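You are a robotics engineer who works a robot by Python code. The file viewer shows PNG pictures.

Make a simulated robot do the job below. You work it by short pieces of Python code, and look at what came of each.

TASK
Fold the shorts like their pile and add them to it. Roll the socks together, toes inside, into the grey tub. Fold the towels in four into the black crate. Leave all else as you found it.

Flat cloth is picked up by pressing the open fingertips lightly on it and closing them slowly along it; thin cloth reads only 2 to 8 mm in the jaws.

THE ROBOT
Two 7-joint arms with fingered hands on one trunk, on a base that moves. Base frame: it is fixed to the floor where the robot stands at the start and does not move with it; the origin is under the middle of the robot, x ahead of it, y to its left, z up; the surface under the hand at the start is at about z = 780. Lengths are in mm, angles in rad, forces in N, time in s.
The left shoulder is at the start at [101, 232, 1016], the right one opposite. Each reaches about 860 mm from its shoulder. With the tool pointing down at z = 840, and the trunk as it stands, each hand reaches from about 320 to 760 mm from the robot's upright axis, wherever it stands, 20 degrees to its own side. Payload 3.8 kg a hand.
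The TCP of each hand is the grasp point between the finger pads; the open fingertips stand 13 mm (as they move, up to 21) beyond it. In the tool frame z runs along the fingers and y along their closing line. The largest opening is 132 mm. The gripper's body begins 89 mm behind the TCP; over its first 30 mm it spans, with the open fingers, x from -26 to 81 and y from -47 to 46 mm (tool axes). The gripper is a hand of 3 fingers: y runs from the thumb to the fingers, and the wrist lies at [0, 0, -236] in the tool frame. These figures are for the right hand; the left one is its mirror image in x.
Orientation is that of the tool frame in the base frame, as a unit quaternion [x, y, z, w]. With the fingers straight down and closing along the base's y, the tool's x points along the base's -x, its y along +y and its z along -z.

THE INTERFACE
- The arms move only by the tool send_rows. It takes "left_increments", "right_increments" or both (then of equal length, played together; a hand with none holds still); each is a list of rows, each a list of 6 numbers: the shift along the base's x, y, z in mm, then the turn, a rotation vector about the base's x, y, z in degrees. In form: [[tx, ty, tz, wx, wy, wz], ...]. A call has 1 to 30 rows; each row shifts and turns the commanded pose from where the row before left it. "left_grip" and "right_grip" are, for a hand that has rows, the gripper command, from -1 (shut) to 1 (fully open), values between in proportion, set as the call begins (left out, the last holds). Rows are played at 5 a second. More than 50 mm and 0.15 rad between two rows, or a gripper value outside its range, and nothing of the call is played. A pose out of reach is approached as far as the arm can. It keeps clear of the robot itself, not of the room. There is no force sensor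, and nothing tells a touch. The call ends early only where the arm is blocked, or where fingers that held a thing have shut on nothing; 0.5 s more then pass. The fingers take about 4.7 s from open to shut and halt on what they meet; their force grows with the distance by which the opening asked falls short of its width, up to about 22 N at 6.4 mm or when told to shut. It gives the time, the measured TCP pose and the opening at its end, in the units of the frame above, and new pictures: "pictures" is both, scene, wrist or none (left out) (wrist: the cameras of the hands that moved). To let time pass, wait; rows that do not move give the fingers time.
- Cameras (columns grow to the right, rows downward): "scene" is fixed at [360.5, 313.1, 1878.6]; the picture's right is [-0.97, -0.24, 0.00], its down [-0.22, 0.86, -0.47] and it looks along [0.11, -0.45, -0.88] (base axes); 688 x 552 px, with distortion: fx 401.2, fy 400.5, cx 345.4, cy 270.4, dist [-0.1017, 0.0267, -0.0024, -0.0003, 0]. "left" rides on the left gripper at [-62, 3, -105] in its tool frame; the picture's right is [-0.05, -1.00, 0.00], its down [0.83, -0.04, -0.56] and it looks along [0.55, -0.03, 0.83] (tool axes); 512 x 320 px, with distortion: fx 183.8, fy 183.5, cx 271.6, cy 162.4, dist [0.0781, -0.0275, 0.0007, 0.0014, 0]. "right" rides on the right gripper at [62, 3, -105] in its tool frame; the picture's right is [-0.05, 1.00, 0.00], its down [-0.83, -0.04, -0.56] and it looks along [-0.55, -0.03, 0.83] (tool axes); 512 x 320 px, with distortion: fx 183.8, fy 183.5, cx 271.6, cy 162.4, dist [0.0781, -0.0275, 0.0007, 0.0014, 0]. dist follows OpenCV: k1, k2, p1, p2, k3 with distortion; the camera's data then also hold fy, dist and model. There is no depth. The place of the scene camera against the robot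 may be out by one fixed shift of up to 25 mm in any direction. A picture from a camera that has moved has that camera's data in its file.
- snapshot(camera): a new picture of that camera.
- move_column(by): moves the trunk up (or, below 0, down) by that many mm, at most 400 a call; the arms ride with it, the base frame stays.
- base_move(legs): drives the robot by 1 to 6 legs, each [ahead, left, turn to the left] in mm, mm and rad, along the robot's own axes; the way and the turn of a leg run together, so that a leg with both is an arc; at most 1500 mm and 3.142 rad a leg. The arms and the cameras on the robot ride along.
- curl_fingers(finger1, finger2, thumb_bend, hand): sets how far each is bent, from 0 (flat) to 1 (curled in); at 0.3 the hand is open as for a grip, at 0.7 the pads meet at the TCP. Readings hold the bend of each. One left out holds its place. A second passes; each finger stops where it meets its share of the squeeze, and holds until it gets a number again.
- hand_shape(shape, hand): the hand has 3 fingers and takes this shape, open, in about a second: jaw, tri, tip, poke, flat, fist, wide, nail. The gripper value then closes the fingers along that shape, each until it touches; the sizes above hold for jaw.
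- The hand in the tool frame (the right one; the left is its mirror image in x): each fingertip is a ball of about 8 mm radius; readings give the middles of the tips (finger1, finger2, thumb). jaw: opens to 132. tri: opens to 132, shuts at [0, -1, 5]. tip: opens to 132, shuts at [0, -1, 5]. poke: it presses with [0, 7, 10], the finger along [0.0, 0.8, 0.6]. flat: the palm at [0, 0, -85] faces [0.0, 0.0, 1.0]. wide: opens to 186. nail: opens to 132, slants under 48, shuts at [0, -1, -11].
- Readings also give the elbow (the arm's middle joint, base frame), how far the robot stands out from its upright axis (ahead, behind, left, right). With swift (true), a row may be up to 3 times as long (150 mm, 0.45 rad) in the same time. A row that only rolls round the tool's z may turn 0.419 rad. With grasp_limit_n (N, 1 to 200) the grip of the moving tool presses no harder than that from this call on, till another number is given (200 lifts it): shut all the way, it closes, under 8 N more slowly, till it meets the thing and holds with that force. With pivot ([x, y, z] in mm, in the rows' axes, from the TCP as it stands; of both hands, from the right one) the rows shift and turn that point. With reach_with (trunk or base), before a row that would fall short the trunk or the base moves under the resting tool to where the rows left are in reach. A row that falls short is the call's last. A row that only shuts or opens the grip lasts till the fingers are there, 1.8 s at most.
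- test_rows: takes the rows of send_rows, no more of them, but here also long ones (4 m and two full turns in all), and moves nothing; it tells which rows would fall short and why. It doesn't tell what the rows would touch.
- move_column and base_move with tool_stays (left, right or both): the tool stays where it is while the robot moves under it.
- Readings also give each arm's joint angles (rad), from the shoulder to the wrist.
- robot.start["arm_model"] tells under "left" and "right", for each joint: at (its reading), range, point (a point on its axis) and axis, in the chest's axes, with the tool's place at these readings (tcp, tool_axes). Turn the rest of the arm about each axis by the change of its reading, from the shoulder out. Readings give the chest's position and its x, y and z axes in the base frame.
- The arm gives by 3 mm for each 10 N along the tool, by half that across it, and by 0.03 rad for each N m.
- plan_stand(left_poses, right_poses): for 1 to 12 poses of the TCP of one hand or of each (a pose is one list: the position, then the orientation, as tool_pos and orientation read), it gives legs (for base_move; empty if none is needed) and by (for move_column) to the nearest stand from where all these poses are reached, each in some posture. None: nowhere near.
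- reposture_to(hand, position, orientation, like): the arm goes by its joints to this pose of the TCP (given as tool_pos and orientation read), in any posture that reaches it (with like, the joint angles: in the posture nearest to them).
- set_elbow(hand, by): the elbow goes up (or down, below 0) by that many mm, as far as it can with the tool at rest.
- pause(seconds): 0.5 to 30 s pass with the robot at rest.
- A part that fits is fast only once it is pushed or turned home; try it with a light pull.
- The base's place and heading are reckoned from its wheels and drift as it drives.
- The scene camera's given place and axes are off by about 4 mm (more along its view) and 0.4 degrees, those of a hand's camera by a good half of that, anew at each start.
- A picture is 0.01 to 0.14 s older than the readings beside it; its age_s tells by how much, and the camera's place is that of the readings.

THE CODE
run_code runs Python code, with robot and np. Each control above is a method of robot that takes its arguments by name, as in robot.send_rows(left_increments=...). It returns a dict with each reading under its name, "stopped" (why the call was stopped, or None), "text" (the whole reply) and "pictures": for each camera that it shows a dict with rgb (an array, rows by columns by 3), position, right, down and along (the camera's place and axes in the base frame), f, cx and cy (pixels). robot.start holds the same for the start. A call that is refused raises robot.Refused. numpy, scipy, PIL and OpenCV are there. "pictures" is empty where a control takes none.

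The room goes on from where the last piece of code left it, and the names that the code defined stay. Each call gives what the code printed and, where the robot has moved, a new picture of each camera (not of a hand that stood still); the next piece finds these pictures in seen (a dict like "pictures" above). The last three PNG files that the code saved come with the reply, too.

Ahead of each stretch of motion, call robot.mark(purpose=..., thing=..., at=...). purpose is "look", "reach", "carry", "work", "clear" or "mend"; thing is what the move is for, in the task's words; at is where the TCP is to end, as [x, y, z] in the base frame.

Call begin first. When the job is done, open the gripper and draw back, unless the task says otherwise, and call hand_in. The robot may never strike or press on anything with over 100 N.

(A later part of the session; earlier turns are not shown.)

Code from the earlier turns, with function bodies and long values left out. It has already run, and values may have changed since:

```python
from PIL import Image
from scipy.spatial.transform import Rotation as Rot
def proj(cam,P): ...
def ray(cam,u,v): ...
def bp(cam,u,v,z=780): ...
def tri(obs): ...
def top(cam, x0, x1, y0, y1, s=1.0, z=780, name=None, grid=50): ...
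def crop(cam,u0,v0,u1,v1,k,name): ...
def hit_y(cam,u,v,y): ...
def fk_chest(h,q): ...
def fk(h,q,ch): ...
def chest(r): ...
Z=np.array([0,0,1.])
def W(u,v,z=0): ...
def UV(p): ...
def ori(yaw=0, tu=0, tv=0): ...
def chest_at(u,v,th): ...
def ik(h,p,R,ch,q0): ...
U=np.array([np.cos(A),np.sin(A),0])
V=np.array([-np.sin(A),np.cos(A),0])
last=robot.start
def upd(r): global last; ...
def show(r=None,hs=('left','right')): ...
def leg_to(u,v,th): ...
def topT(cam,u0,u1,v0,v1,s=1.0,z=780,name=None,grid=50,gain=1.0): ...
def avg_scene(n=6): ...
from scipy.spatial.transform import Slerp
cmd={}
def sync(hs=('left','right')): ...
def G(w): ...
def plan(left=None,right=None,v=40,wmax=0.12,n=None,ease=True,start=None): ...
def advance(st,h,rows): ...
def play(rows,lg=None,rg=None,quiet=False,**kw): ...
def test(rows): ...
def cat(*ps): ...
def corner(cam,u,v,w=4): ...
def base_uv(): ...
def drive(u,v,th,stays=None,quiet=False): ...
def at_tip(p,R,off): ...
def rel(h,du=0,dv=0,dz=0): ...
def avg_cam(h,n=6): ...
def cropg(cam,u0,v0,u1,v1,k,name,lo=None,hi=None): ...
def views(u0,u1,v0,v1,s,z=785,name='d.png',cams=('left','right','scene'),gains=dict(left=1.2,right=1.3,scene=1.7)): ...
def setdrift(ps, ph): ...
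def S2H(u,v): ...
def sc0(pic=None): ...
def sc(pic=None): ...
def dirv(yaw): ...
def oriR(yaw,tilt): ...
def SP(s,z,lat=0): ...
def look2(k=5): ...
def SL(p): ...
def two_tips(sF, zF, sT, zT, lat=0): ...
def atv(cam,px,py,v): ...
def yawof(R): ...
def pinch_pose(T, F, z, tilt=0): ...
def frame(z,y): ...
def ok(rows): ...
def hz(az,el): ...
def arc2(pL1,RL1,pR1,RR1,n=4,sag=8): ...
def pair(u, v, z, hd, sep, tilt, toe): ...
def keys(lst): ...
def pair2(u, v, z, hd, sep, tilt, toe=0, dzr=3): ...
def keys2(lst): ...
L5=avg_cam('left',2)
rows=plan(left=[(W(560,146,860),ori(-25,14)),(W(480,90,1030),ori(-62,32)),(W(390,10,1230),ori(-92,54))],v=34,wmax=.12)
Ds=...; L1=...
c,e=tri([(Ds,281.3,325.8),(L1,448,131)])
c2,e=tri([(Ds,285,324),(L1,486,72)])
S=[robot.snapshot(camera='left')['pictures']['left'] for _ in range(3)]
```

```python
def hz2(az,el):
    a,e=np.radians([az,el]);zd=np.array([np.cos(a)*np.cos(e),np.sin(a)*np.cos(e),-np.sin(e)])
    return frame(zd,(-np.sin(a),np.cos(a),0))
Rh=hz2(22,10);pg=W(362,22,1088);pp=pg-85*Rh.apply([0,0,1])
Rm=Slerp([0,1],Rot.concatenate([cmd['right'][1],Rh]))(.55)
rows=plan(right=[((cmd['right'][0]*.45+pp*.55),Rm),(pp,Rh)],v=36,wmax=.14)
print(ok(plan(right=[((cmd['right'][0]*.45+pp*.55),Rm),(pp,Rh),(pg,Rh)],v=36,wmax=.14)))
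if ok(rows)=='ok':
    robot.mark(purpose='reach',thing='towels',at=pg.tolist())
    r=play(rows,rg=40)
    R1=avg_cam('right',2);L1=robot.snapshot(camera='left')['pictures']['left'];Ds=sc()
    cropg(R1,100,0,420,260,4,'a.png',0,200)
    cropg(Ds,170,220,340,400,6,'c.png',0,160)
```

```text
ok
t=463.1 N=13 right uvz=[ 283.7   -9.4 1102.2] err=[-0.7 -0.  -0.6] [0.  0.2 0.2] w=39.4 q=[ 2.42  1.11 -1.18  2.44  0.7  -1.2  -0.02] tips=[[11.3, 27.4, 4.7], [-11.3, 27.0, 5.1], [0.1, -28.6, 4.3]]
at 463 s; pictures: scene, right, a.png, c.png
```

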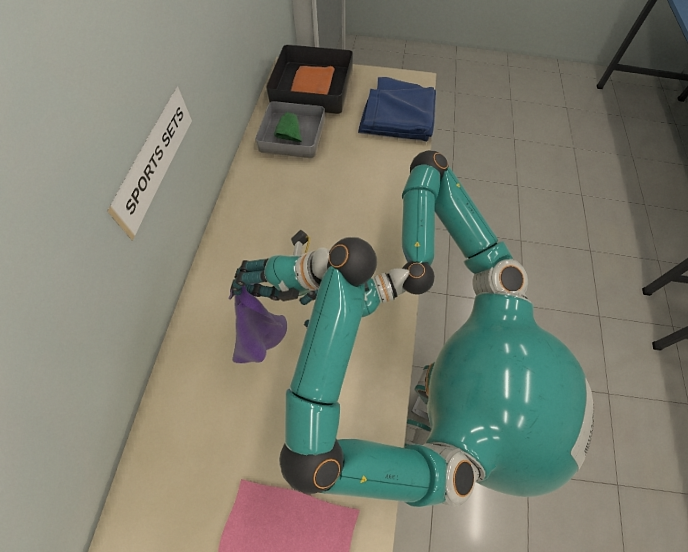

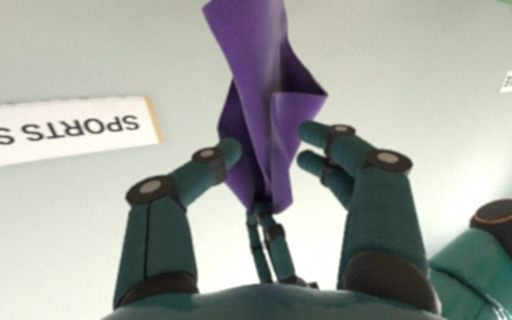

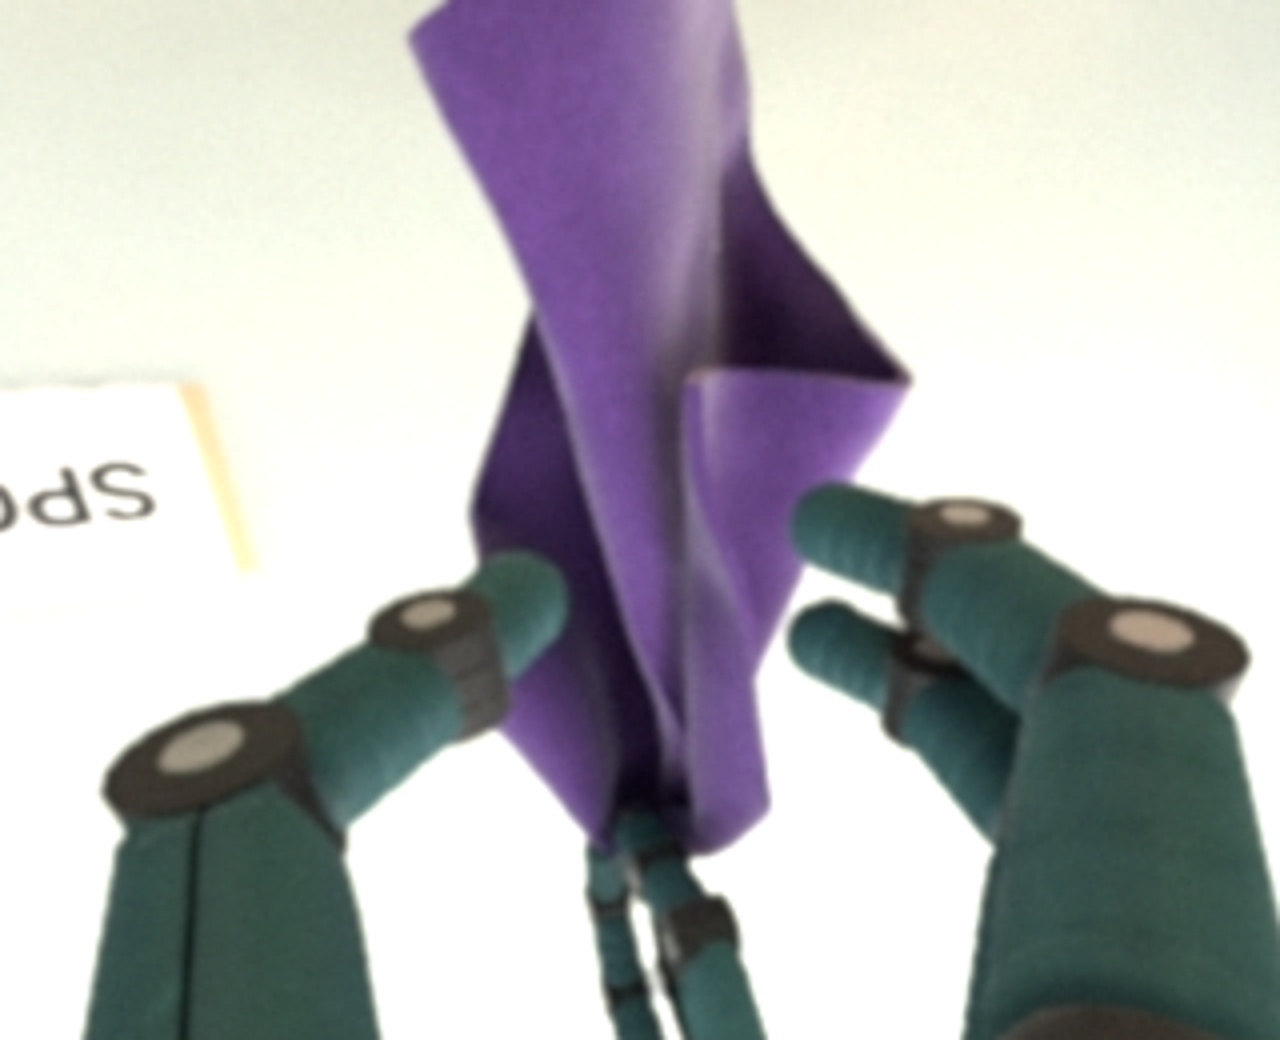

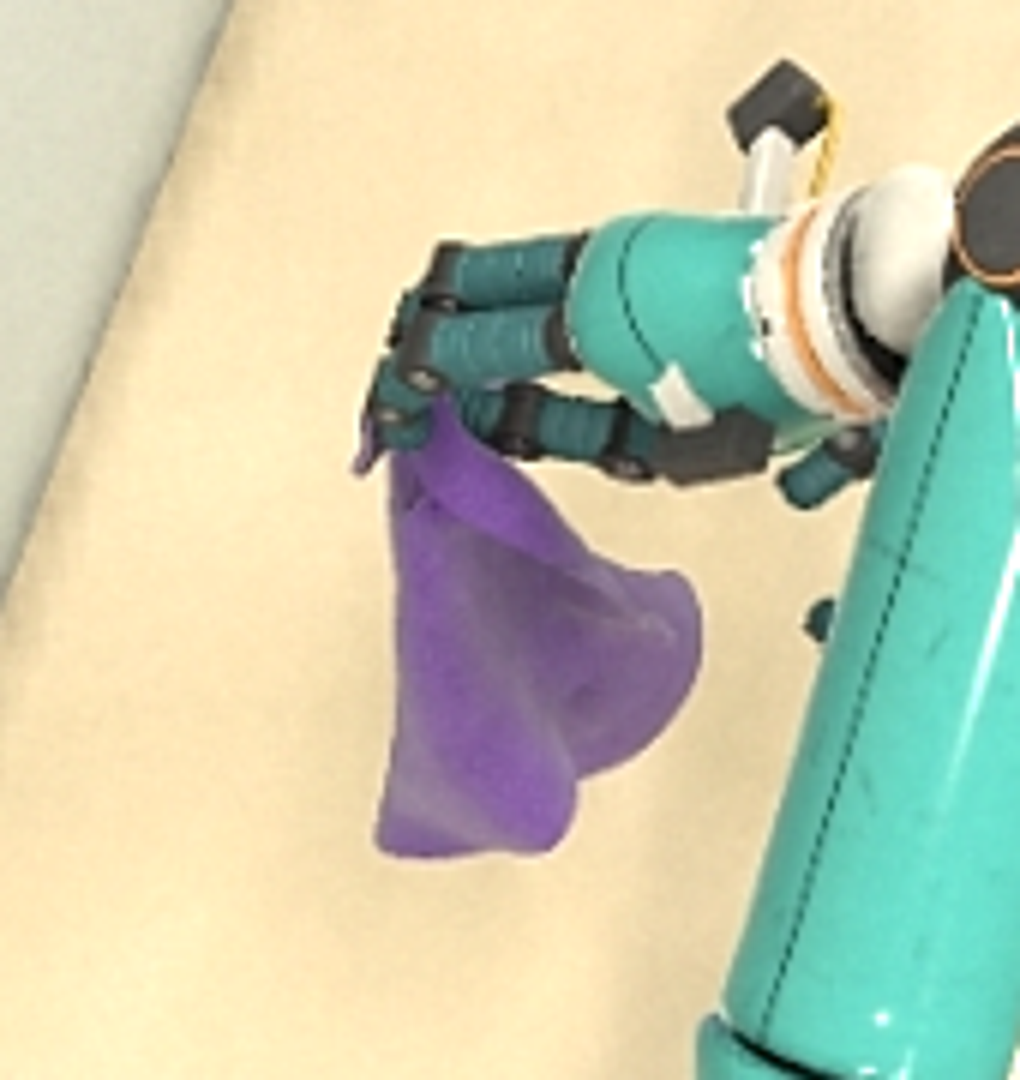

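```python
R1=avg_cam('right');L1=avg_cam('left');Ds=avg_scene(6)
cropg(R1,0,0,512,320,2,'r.png');cropg(L1,0,0,512,320,2,'l.png');cropg(Ds,180,220,420,420,4,'s.png')
print(UV(last['left_tool_pos']),UV(last['right_tool_pos']),last['left_fingertips'],last['right_fingertips'])
print(UV(R1['position']),UV(L1['position']),UV(Ds['position']))
```

```text
[ 389.08    8.25 1229.8 ] [ 283.69   -9.38 1102.2 ] [[-12.4, 7.4, 4.1], [11.4, 7.7, 5.7], [-0.2, -7.3, 3.4]] [[11.3, 27.4, 4.7], [-11.3, 27.0, 5.1], [0.1, -28.6, 4.3]]
[ 176.73  -49.65 1059.1 ] [ 305.07  -54.38 1292.3 ] [ 174.56  292.35 1878.6 ]
at 463 s; pictures: r.png, l.png, s.png
```

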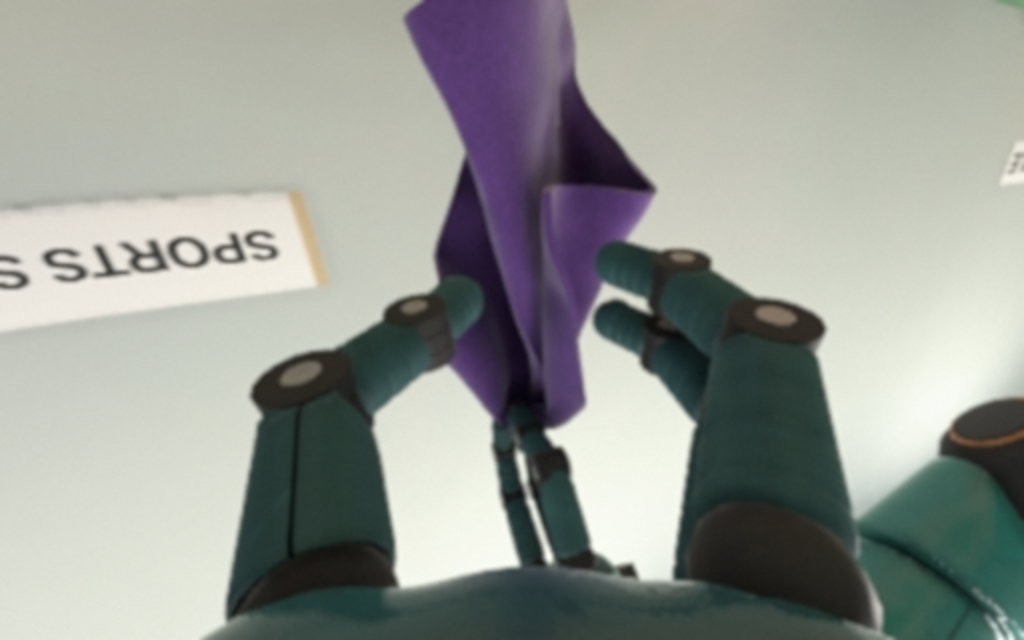

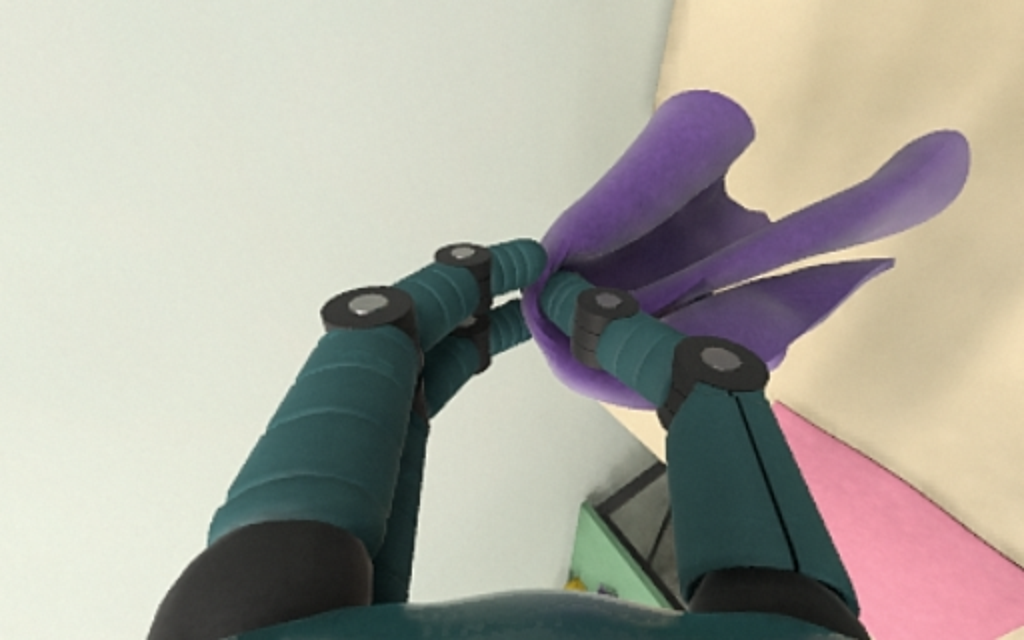

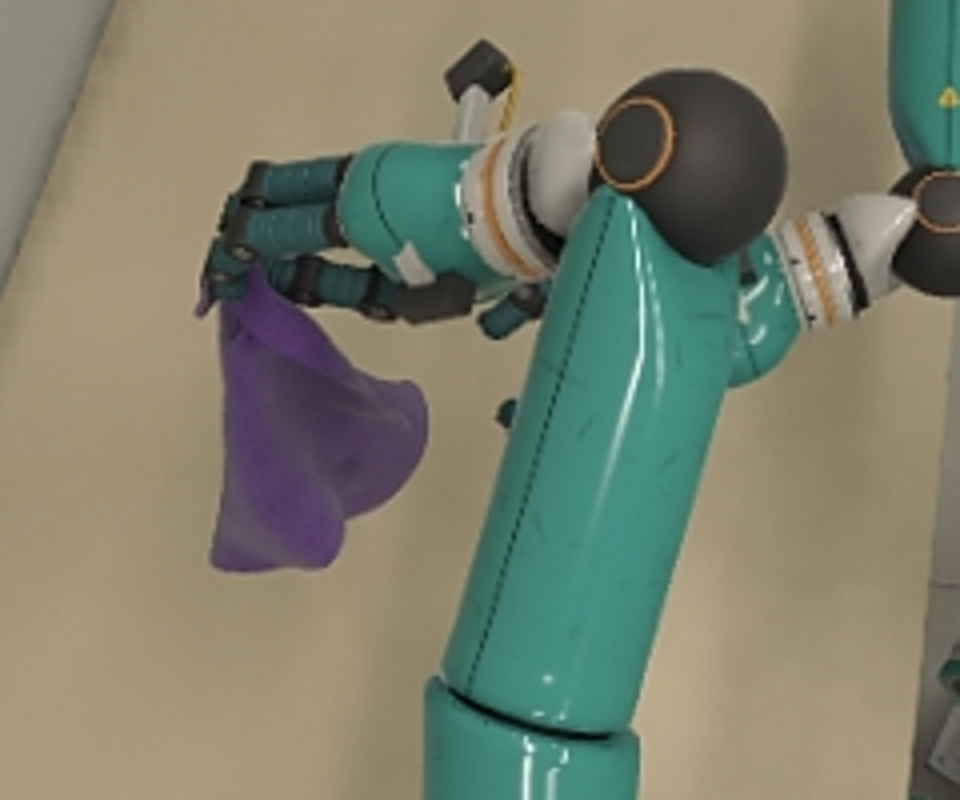

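```python
cropg(R1,200,40,360,230,5,'r.png',lo=20,hi=170);cropg(L1,330,40,512,230,5,'l.png',lo=20,hi=220)
p,e=tri([(R1,273,94),(L1,447,130.5)]);print(UV(p),e)
p,e=tri([(R1,273,94),(L1,447,130.5),(Ds,281.5,325)]);print(UV(p),e)
```

```text
[ 342.27   15.93 1069.54] [0.8, 0.8]
[ 342.12   15.04 1070.23] [1.7, 0.3, 1.5]
at 463 s; pictures: r.png, l.png
```

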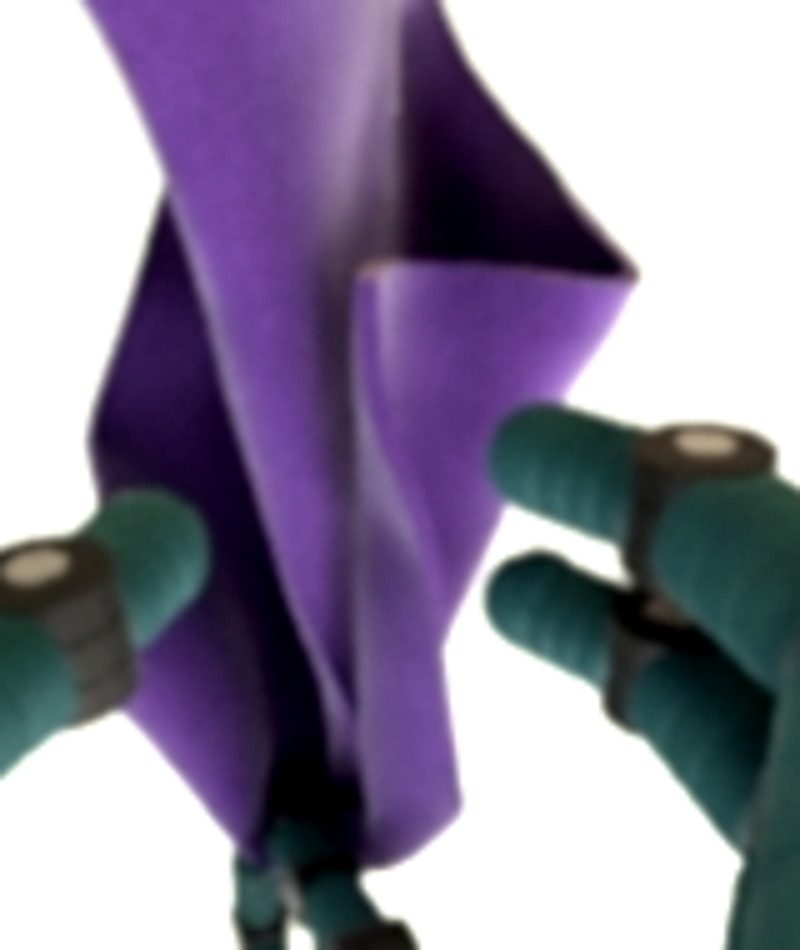

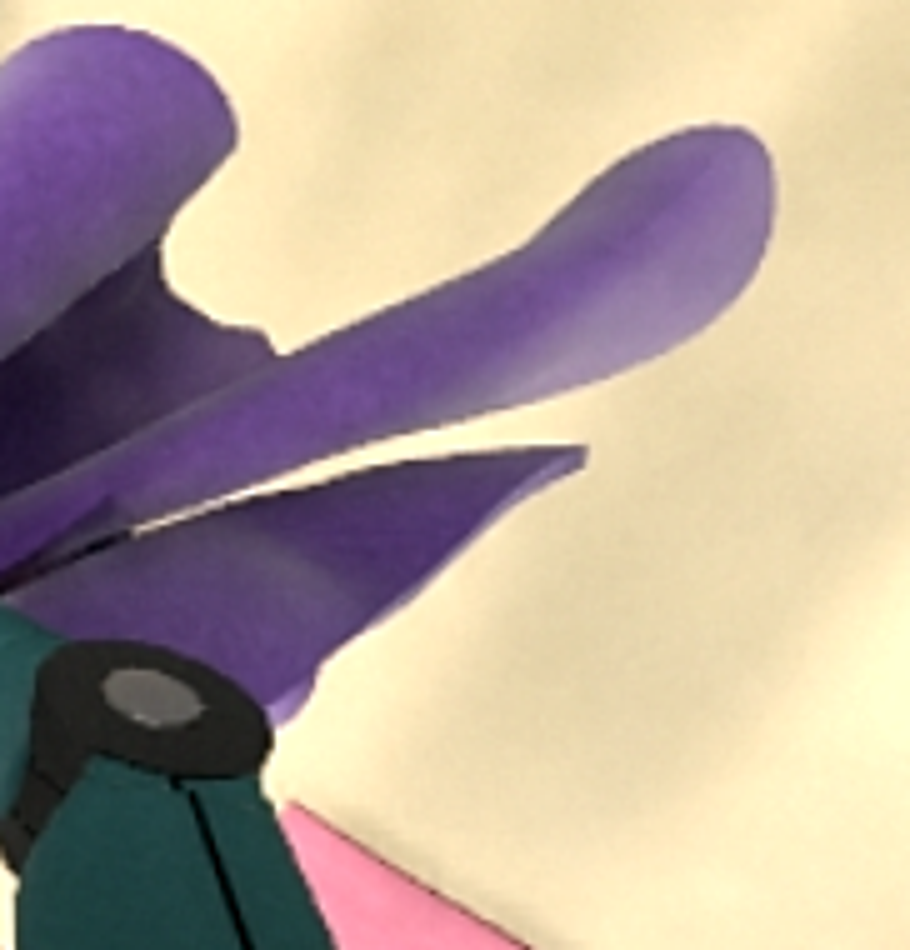

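```python
for l in [(392,173),(388,181),(385,184)]:
    p,e=tri([(R1,327,95),(L1,*l)]);print(l,UV(p).round(),e)
# vertical edge points
for r in [(272,120),(271,150),(272,170)]:
    best=None
    for l in [(447-k,np.interp(447-k,[330,356,380,400,420,447],[159,146.5,138,133,130,129.5])) for k in range(0,117,2)]:
        p,e=tri([(R1,*r),(L1,*l)])
        if best is None or e[0]<best[2][0]: best=(l,UV(p).round(),e)
    print(r,best)
R=cmd['right'][1]
print([ (R.apply(a)@U,R.apply(a)@V,R.apply(a)@Z) for a in np.eye(3)])
```

```text
(392, 173) [ 361.   81. 1075.] [7.0, 7.0]
(388, 181) [ 363.   88. 1076.] [2.5, 2.5]
(385, 184) [ 365.   92. 1077.] [0.8, 0.8]
(272, 120) ((381, np.float64(137.75)), array([ 380.,   29., 1100.]), [0.1, 0.1])
(271, 150) ((361, np.float64(144.72916666666666)), array([ 379.,   25., 1137.]), [0.0, 0.0])
(272, 170) ((343, np.float64(152.75)), array([ 378.,   25., 1164.]), [0.2, 0.2])
[(np.float64(-0.1610037867077224), np.float64(-0.06504975228868987), np.float64(-0.9848077530122084)), (np.float64(-0.374606593415912), np.float64(0.9271838545667876), np.float64(-1.6653345369377348e-16)), (np.float64(0.9130978484451162), np.float64(0.36891547752548215), np.float64(-0.17364817766693008))]
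at 463 s; pictures: none, as the robot has not moved
```

```python
for l in [(447,132),(440,136),(432,141),(422,150),(412,160),(394,172),(386,184)]:
    print(l,UV(bp(L1,*l,z=1072)).round(), proj(R1,bp(L1,*l,z=1072)).round())
print('pleat')
for l in [(400,123),(420,118),(450,111),(475,100),(484,80)]:
    print(l,[UV(bp(L1,*l,z=z)).round()[:2] for z in (1120,1090,1060,1030,1000)])
for az in (22,35,45,55):
    R=hz2(az,10);zd=R.apply([0,0,1])
    pg=W(355,30,1090)
    print(az,ok(plan(right=[(pg-45*zd,R),(pg,R)],v=30)))
```

```text
(447, 132) [ 342.   16. 1072.] [272.  97.]
(440, 136) [ 344.   21. 1072.] [276.  96.]
(432, 141) [ 348.   27. 1072.] [281.  95.]
(422, 150) [ 351.   39. 1072.] [290.  94.]
(412, 160) [ 355.   52. 1072.] [301.  93.]
(394, 172) [ 364.   74. 1072.] [314.  91.]
(386, 184) [ 366.   94. 1072.] [328.  90.]
pleat
(400, 123) [array([363.,   3.]), array([373.,  13.]), array([383.,  23.]), array([393.,  33.]), array([403.,  43.])]
(420, 118) [array([352.,  -4.]), array([360.,   4.]), array([368.,  13.]), array([376.,  22.]), array([384.,  31.])]
(450, 111) [array([338., -13.]), array([344.,  -6.]), array([350.,   1.]), array([355.,   8.]), array([361.,  15.])]
(475, 100) [array([330., -22.]), array([334., -17.]), array([338., -11.]), array([343.,  -6.]), array([347.,  -0.])]
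(484, 80) [array([331., -34.]), array([336., -30.]), array([340., -26.]), array([345., -23.]), array([349., -19.])]
22 ok
35 ok
45 ok
55 ok
at 463 s; pictures: scene
```

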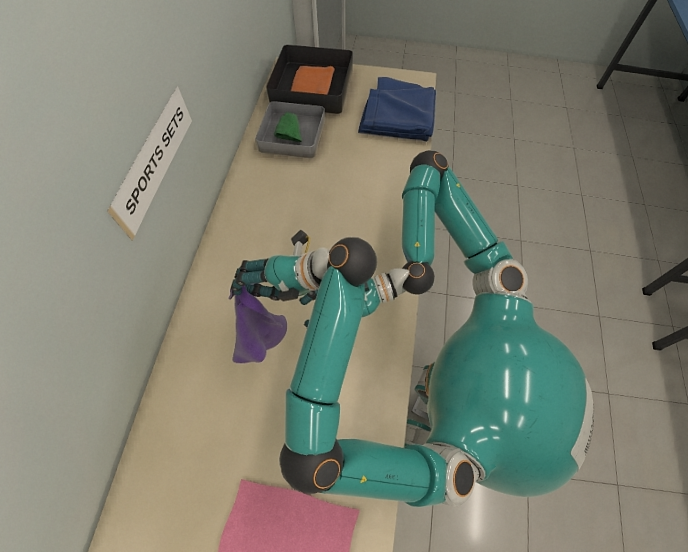

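```python
robot.mark(purpose='reach',thing='towels',at=W(347,40,1094).tolist())
rows=plan(right=[(W(306,5,1098),hz2(42,8))],v=30)
print(ok(rows))
r=play(rows,rg=30)
R2=avg_cam('right');L2=avg_cam('left')
cropg(R2,180,20,380,230,5,'r.png',lo=20,hi=170);cropg(L2,300,40,512,260,4,'l.png',lo=20,hi=220)
print(UV(R2['position']))
```

```text
ok
t=464.4 N=5 right uvz=[ 306.2    3.9 1098. ] err=[ 0.2 -1.1  0. ] [-0.2 -0.1  0.3] w=31.0 q=[ 2.27  1.23 -1.2   2.29  0.73 -0.58 -0.3 ] tips=[[12.3, 22.8, 4.9], [-12.4, 23.0, 4.3], [0.5, -24.0, 4.2]]
[ 220.85  -69.43 1050.6 ]
at 464 s; pictures: scene, right, r.png, l.png
```

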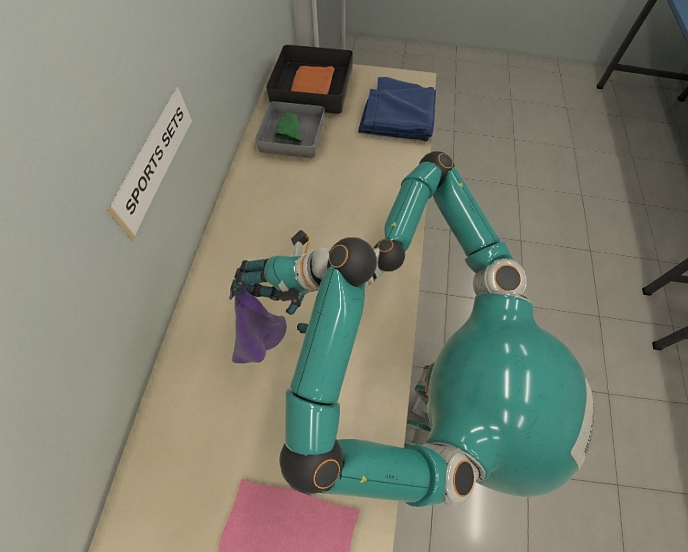

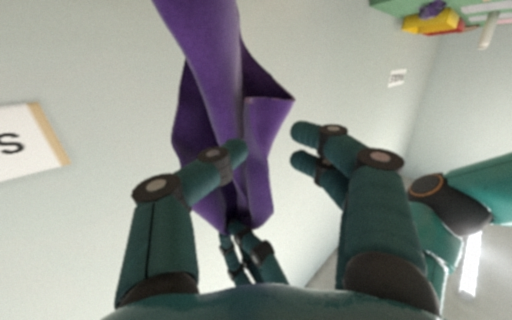

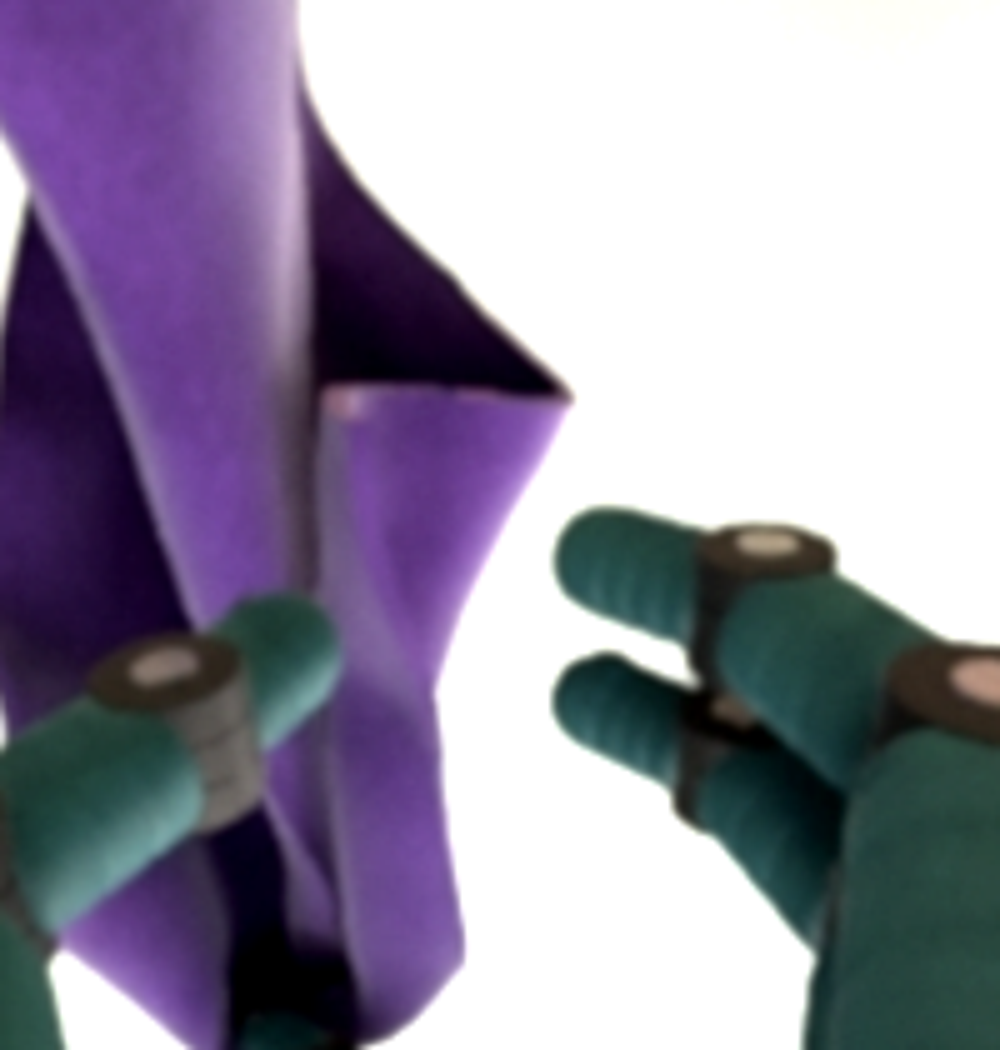

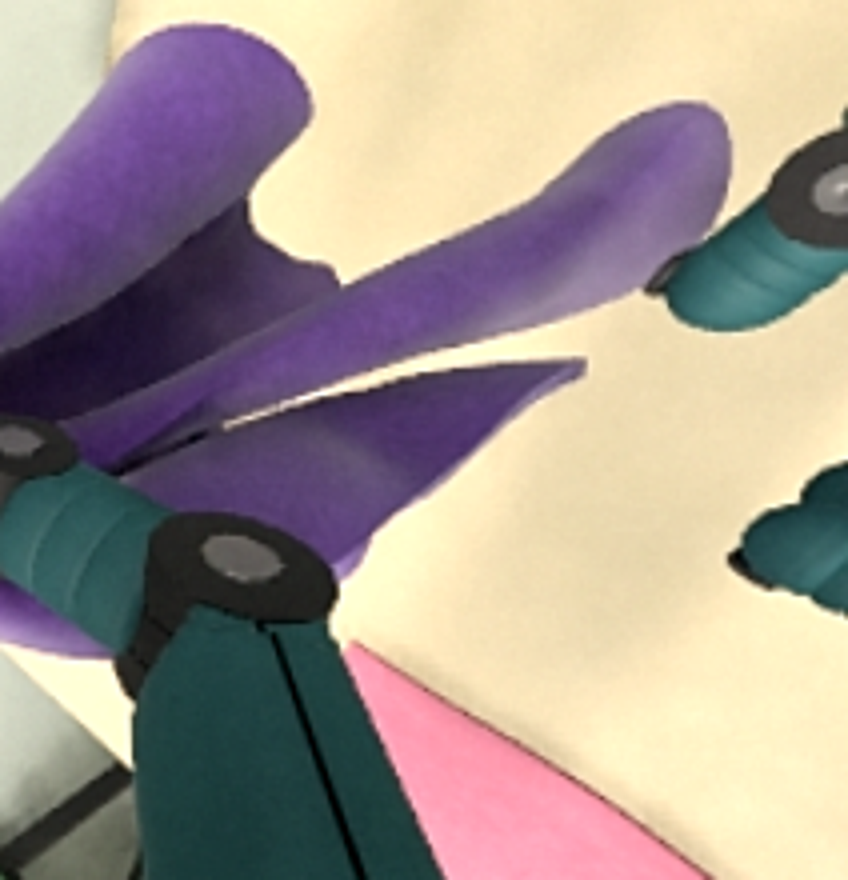

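```python
print(UV(tri([(R1,273,94),(R2,245.5,97.5)])[0]),tri([(R1,273,94),(R2,245.5,97.5),(L2,446,131)]))
def curve_tri(c1,pts1,c2,poly2):
    poly2=np.array(poly2,float);t=np.linspace(0,len(poly2)-1,200)
    P2=np.c_[np.interp(t,range(len(poly2)),poly2[:,0]),np.interp(t,range(len(poly2)),poly2[:,1])]
    for p in pts1:
        res=[tri([(c1,*p),(c2,*q)]) for q in P2]
        k=int(np.argmin([np.linalg.norm(np.cross(r[0]-c1['position'],ray(c1,*p))) for r in res]))
        print(p,P2[k].round(1),UV(res[k][0]).round(),res[k][1])
curve_tri(R2,[(244,110),(243.5,125),(244.5,140),(245.5,170),(248,200)],L2,[(447,129.5),(420,130),(400,133),(380,138),(356,146.5),(330,157),(300,168)])
print()
curve_tri(R2,[(244,110),(243.5,125),(244.5,140),(245.5,170),(248,200)],R1,[(272,94),(271,110),(270.5,125),(271.5,150),(272,180),(273,210)])
```

```text
[ 362.73   25.33 1069.74] (array([ 601.6 ,   43.98, 1068.03]), [2.4, 2.9, 0.8])
(244, 110) [429.1 129.8] [ 353.   16. 1077.] [0.0, 0.0]
(243.5, 125) [428.3 129.8] [ 351.   13. 1088.] [0.0, 0.0]
(244.5, 140) [436.4 129.7] [ 344.    8. 1098.] [0.0, 0.0]
(245.5, 170) [347.1 150.1] [ 384.   29. 1149.] [0.0, 0.0]
(248, 200) [312.7 163.4] [ 385.   29. 1192.] [0.0, 0.0]

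(244, 110) [271.5 102. ] [ 364.   23. 1079.] [0.0, 0.0]
(243.5, 125) [270.8 115.4] [ 367.   23. 1093.] [0.0, 0.0]
(244.5, 140) [270.6 128.4] [ 366.   22. 1106.] [0.1, 0.1]
(245.5, 170) [271.6 156.5] [ 376.   24. 1144.] [0.1, 0.1]
(248, 200) [272.1 184.4] [ 376.   23. 1184.] [0.0, 0.0]
at 464 s; pictures: none, as the robot has not moved
```

```python
Rr=Rot.from_quat(last['right_orientation']);pr=np.array(last['right_tool_pos'])
for t in last['right_fingertips']:
    P=pr+Rr.apply(t);print(UV(P).round(1),'L2',proj(L2,P).round(1),'R2',proj(R2,P).round(1))
Rl=Rot.from_quat(last['left_orientation']);pl=np.array(last['left_tool_pos'])
for t in last['left_fingertips']:
    P=pl+Rl.apply(t);print(UV(P).round(1),'R2',proj(R2,P).round(1),'R1',proj(R1,P).round(1))
for P in [W(342,15.5,1070),W(352,20,1070),W(363,25,1070)]:
    print(proj(R1,P).round(1),proj(R2,P).round(1),proj(L2,P).round(1))
cropg(L2,420,80,512,200,8,'l.png');cropg(R2,200,190,300,290,8,'r.png',lo=0,hi=200)
```

```text
[ 293.2   22.9 1085. ] L2 [518.6 169.9] R2 [306.5 131.3]
[ 295.1   25.  1109.6] L2 [505.2 183.5] R2 [305.1 163.6]
[ 325.3  -11.1 1097. ] L2 [483.8 113.1] R2 [236.9 151.1]
[ 396.6   -4.4 1233.1] R2 [224.9 234.2] R1 [251.5 211.3]
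[ 398.5   19.4 1233. ] R2 [240.  223.5] R1 [266.2 206.1]
[ 387.7    8.3 1221.9] R2 [236.2 225.9] R1 [261.  206.1]
[271.8  94.4] [250.2 102.8] [447.4 131.3]
[272.3  93.6] [247.5 101.1] [431.5 132.1]
[272.8  92.9] [244.9  99.5] [415.8 133. ]
at 464 s; pictures: l.png, r.png
```

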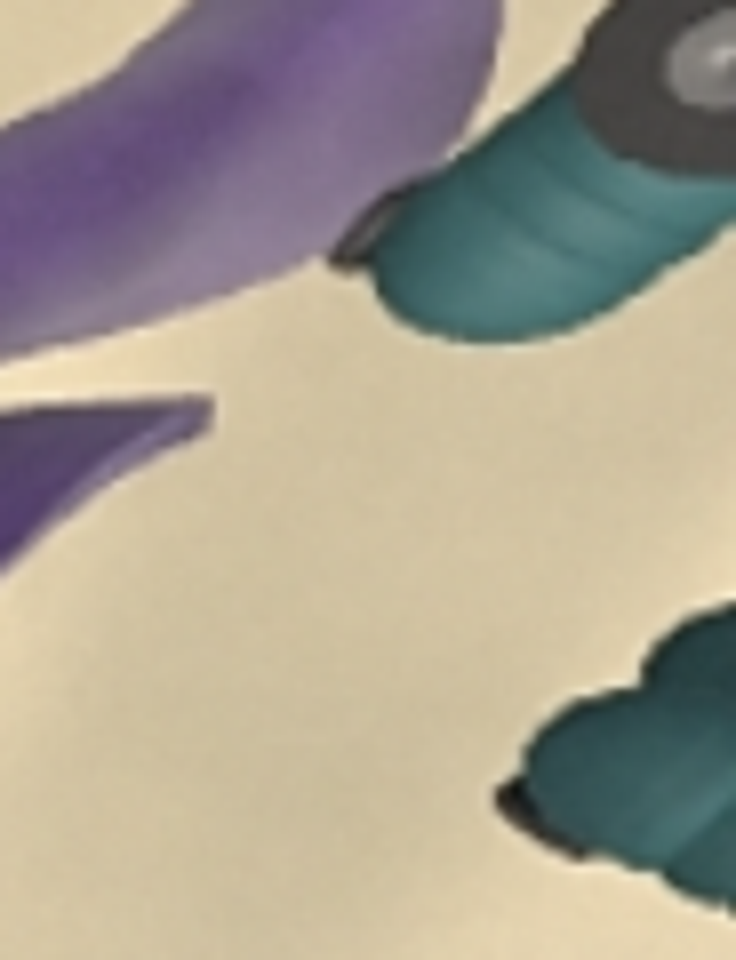

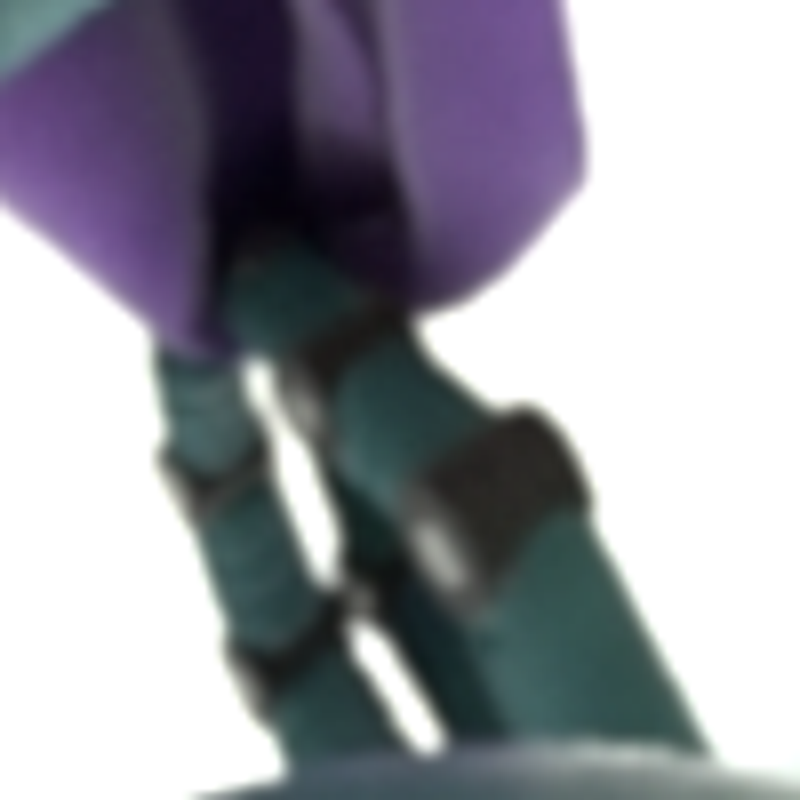

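```python
rows=plan(right=[(W(335,18,1093),hz2(44,8)),(W(347,37,1092),hz2(47,8))],v=16)
print(ok(rows))
r=play(rows)
R3=avg_cam('right');L3=avg_cam('left')
cropg(R3,180,20,380,230,5,'r.png',lo=20,hi=170);cropg(L3,300,40,512,260,4,'l.png',lo=20,hi=220)
```

```text
ok
t=465.8 N=5 right uvz=[ 346.6   36.4 1091. ] err=[-0.4 -0.6 -1. ] [-0.3 -0.  -0.1] w=31.2 q=[ 2.3   1.1  -1.3   2.1   0.74 -0.43 -0.39] tips=[[12.3, 22.8, 4.9], [-12.4, 23.0, 4.3], [0.5, -24.0, 4.2]]
at 467 s; pictures: scene, right, r.png, l.png
```

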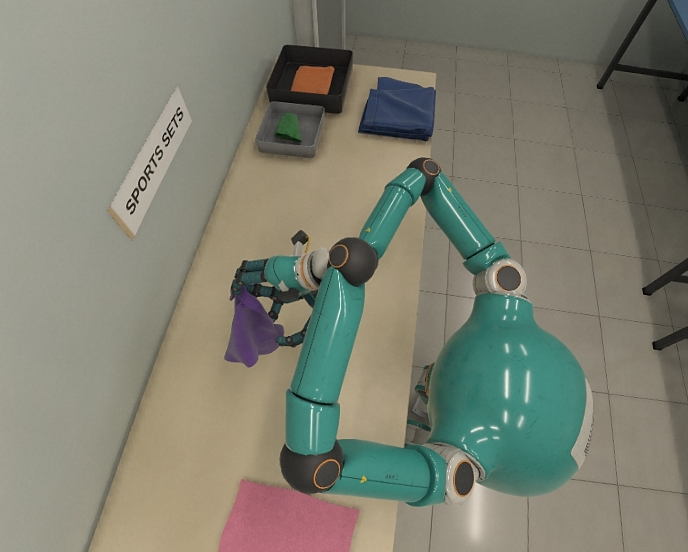

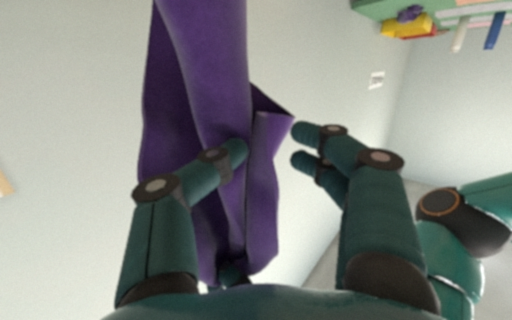

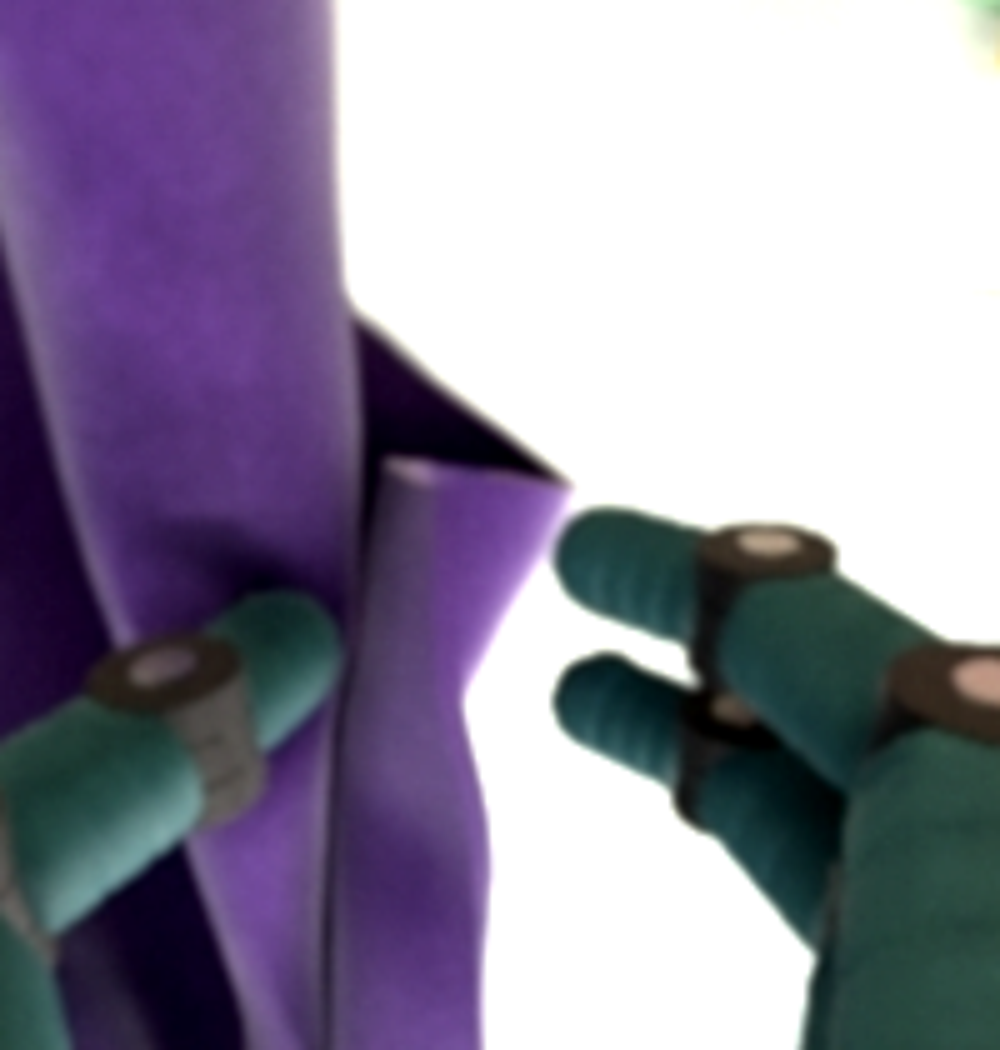

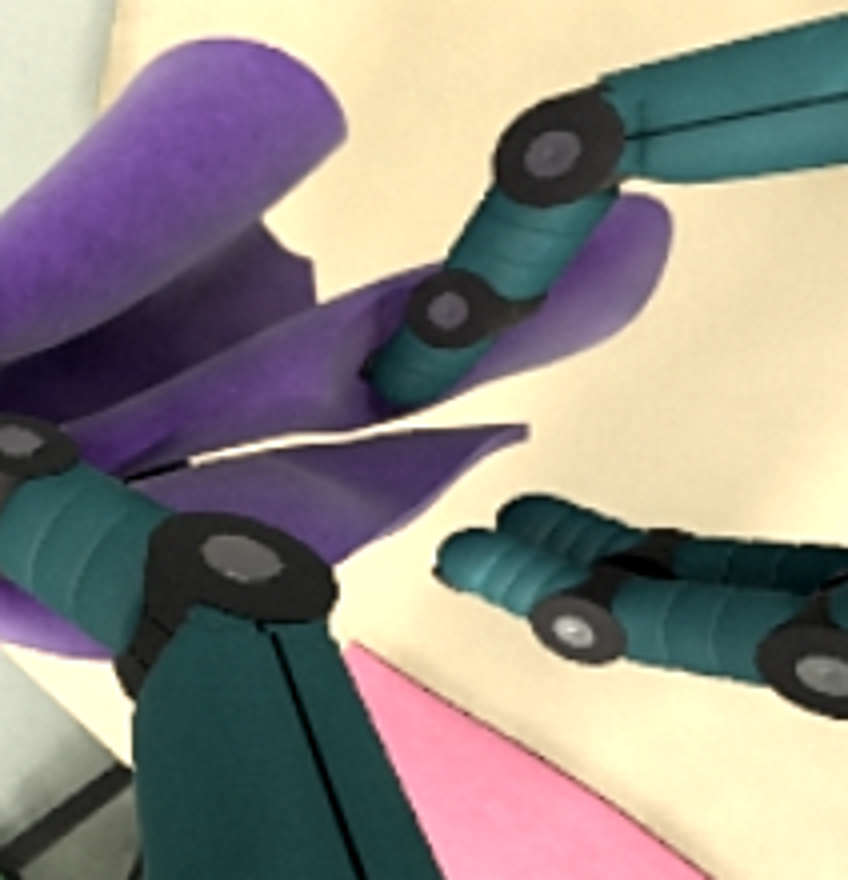

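```python
def intool(h,P): return (Rot.from_quat(last[h+'_orientation']).inv().apply(np.array(P)-np.array(last[h+'_tool_pos']))).round(1)
p,e=tri([(R3,257.6,111.6),(L3,432,147.7)]);print(UV(p).round(),e,intool('right',p))
polyL=[(432,146),(415,146),(400,148),(380,151),(360,154),(345,157),(330,161),(300,170)]
for q in [(254,125),(251,140),(249,155),(247,175),(246,200)]:
    poly2=np.array(polyL,float);t=np.linspace(0,len(poly2)-1,200)
    P2=np.c_[np.interp(t,range(len(poly2)),poly2[:,0]),np.interp(t,range(len(poly2)),poly2[:,1])]
    res=[tri([(R3,*q),(L3,*x)]) for x in P2];k=int(np.argmin([r[1][0] for r in res]))
    print(q,P2[k].round(),UV(res[k][0]).round(),intool('right',res[k][0]))
for l in [(432,149),(420,155),(410,163),(400,171),(385,181)]:
    P=bp(L3,*l,z=UV(p)[2]);print(l,UV(P).round(),intool('right',P),proj(R3,P).round())
```

```text
[ 349.   34. 1064.] [3.5, 3.5] [26.4 -3.4  3.2]
(254, 125) [393. 149.] [ 373.   46. 1078.] [  9.3 -12.8  26.5]
(251, 140) [377. 151.] [ 381.   48. 1092.] [ -5.7 -17.3  31.7]
(249, 155) [367. 153.] [ 385.   47. 1106.] [-20.  -20.7  31.6]
(247, 175) [353. 155.] [ 388.   45. 1127.] [-40.1 -24.8  29.4]
(246, 200) [349. 156.] [ 382.   36. 1146.] [-57.8 -26.3  15.4]
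(432, 149) [ 346.   38. 1064.] [26.3  1.3  4.2] [272. 112.]
(420, 155) [ 352.   48. 1064.] [24.6  3.8 15.6] [275. 108.]
(410, 163) [ 357.   60. 1064.] [22.9  9.2 27.7] [283. 105.]
(400, 171) [ 361.   74. 1064.] [20.9 15.1 41.1] [290. 102.]
(385, 181) [ 371.   96. 1064.] [17.7 23.  63. ] [297.  98.]
at 467 s; pictures: none, as the robot has not moved
```

```python
Ds3=avg_scene(12)
from PIL import ImageDraw
def over(cam,box,k,name,curves,lo=None,hi=None):
    cropg(cam,*box,k,name,lo=lo,hi=hi);im=Image.open(name);d=ImageDraw.Draw(im)
    for pts,col in curves:
        q=(proj(cam,np.array([W(*p) for p in pts]))+0.5-np.array(box[:2]))*k
        for x,y in q: d.ellipse([x-3,y-3,x+3,y+3],outline=col)
    im.save(name)
cv=[([(349,34,1064),(373,46,1078),(381,48,1092),(385,47,1106),(388,45,1127)],'red'),
    ([tuple(np.array([349,34,1064])*(1-t)+np.array([385,20,1215])*t) for t in (0,.1,.2,.3,.4,.5)],'yellow'),
    ([(352,48,1064),(357,60,1064),(361,74,1064),(371,96,1064)],'cyan')]
over(Ds3,(215,280,315,375),10,'s.png',cv,lo=20,hi=150)
cropg(Ds,215,280,315,375,10,'s0.png',lo=20,hi=150)
```

```text
at 467 s; pictures: s.png, s0.png
```

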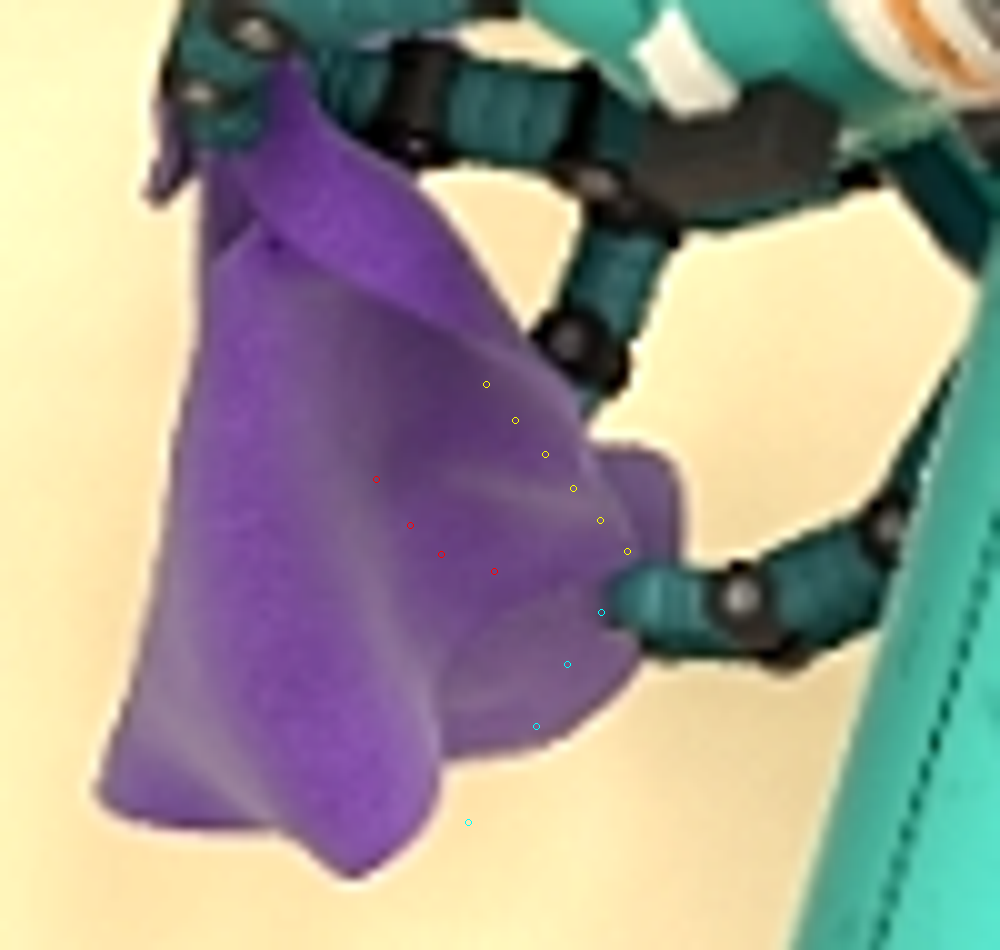

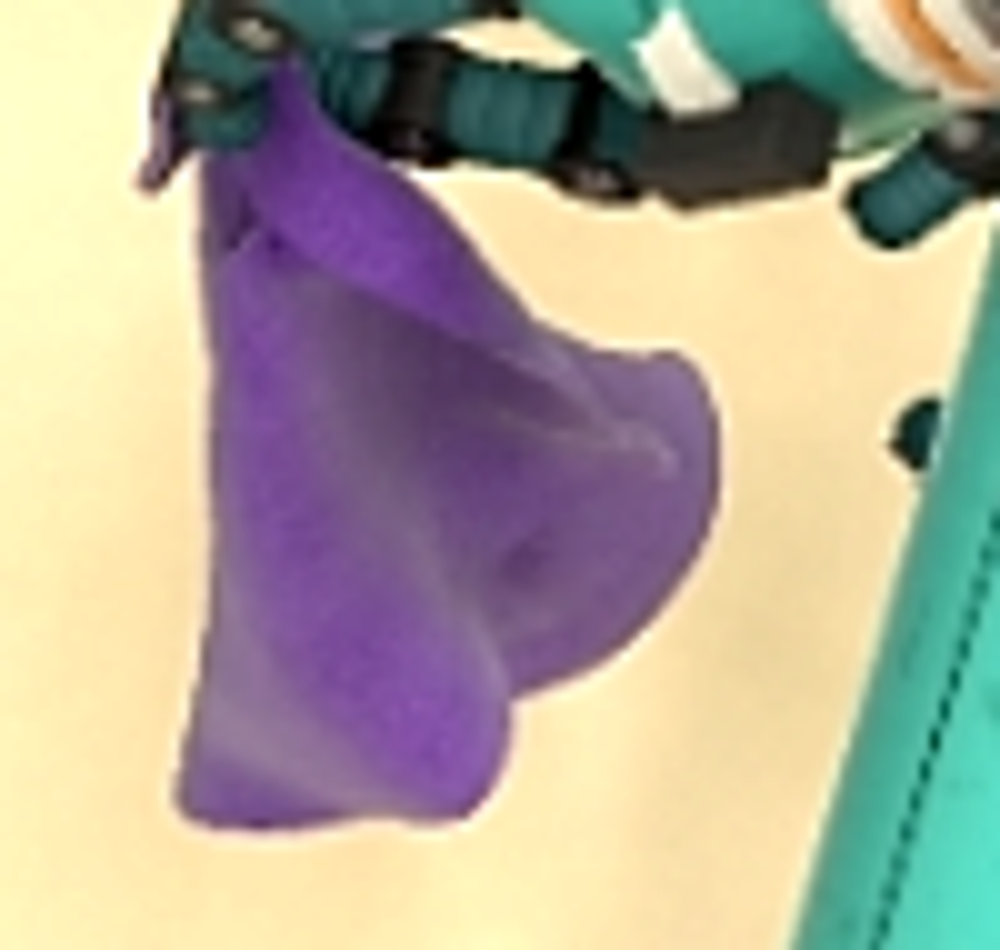

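```python
R=cmd['right'][1]
p1=cmd['right'][0]+R.apply([3,6,3])
rows=plan(right=[(p1,R)],n=3,ease=False)
r=play(rows,rg=16)
R4=avg_cam('right');L4=avg_cam('left');Ds4=avg_scene(8)
cropg(R4,180,20,380,230,5,'r.png',lo=20,hi=170);cropg(L4,300,40,512,260,4,'l.png',lo=20,hi=220);cropg(Ds4,215,280,315,375,10,'s0.png',lo=20,hi=150)
```

```text
t=468.5 N=3 right uvz=[ 343.8   42.3 1087.6] err=[-0.5 -0.7 -1. ] [-0.3 -0.  -0.1] w=15.8 q=[ 2.28  1.09 -1.28  2.11  0.72 -0.46 -0.37] tips=[[11.8, 13.9, 4.0], [-12.0, 12.3, 3.5], [-0.3, -13.8, 2.6]]
at 470 s; pictures: scene, right, r.png, l.png, s0.png
```

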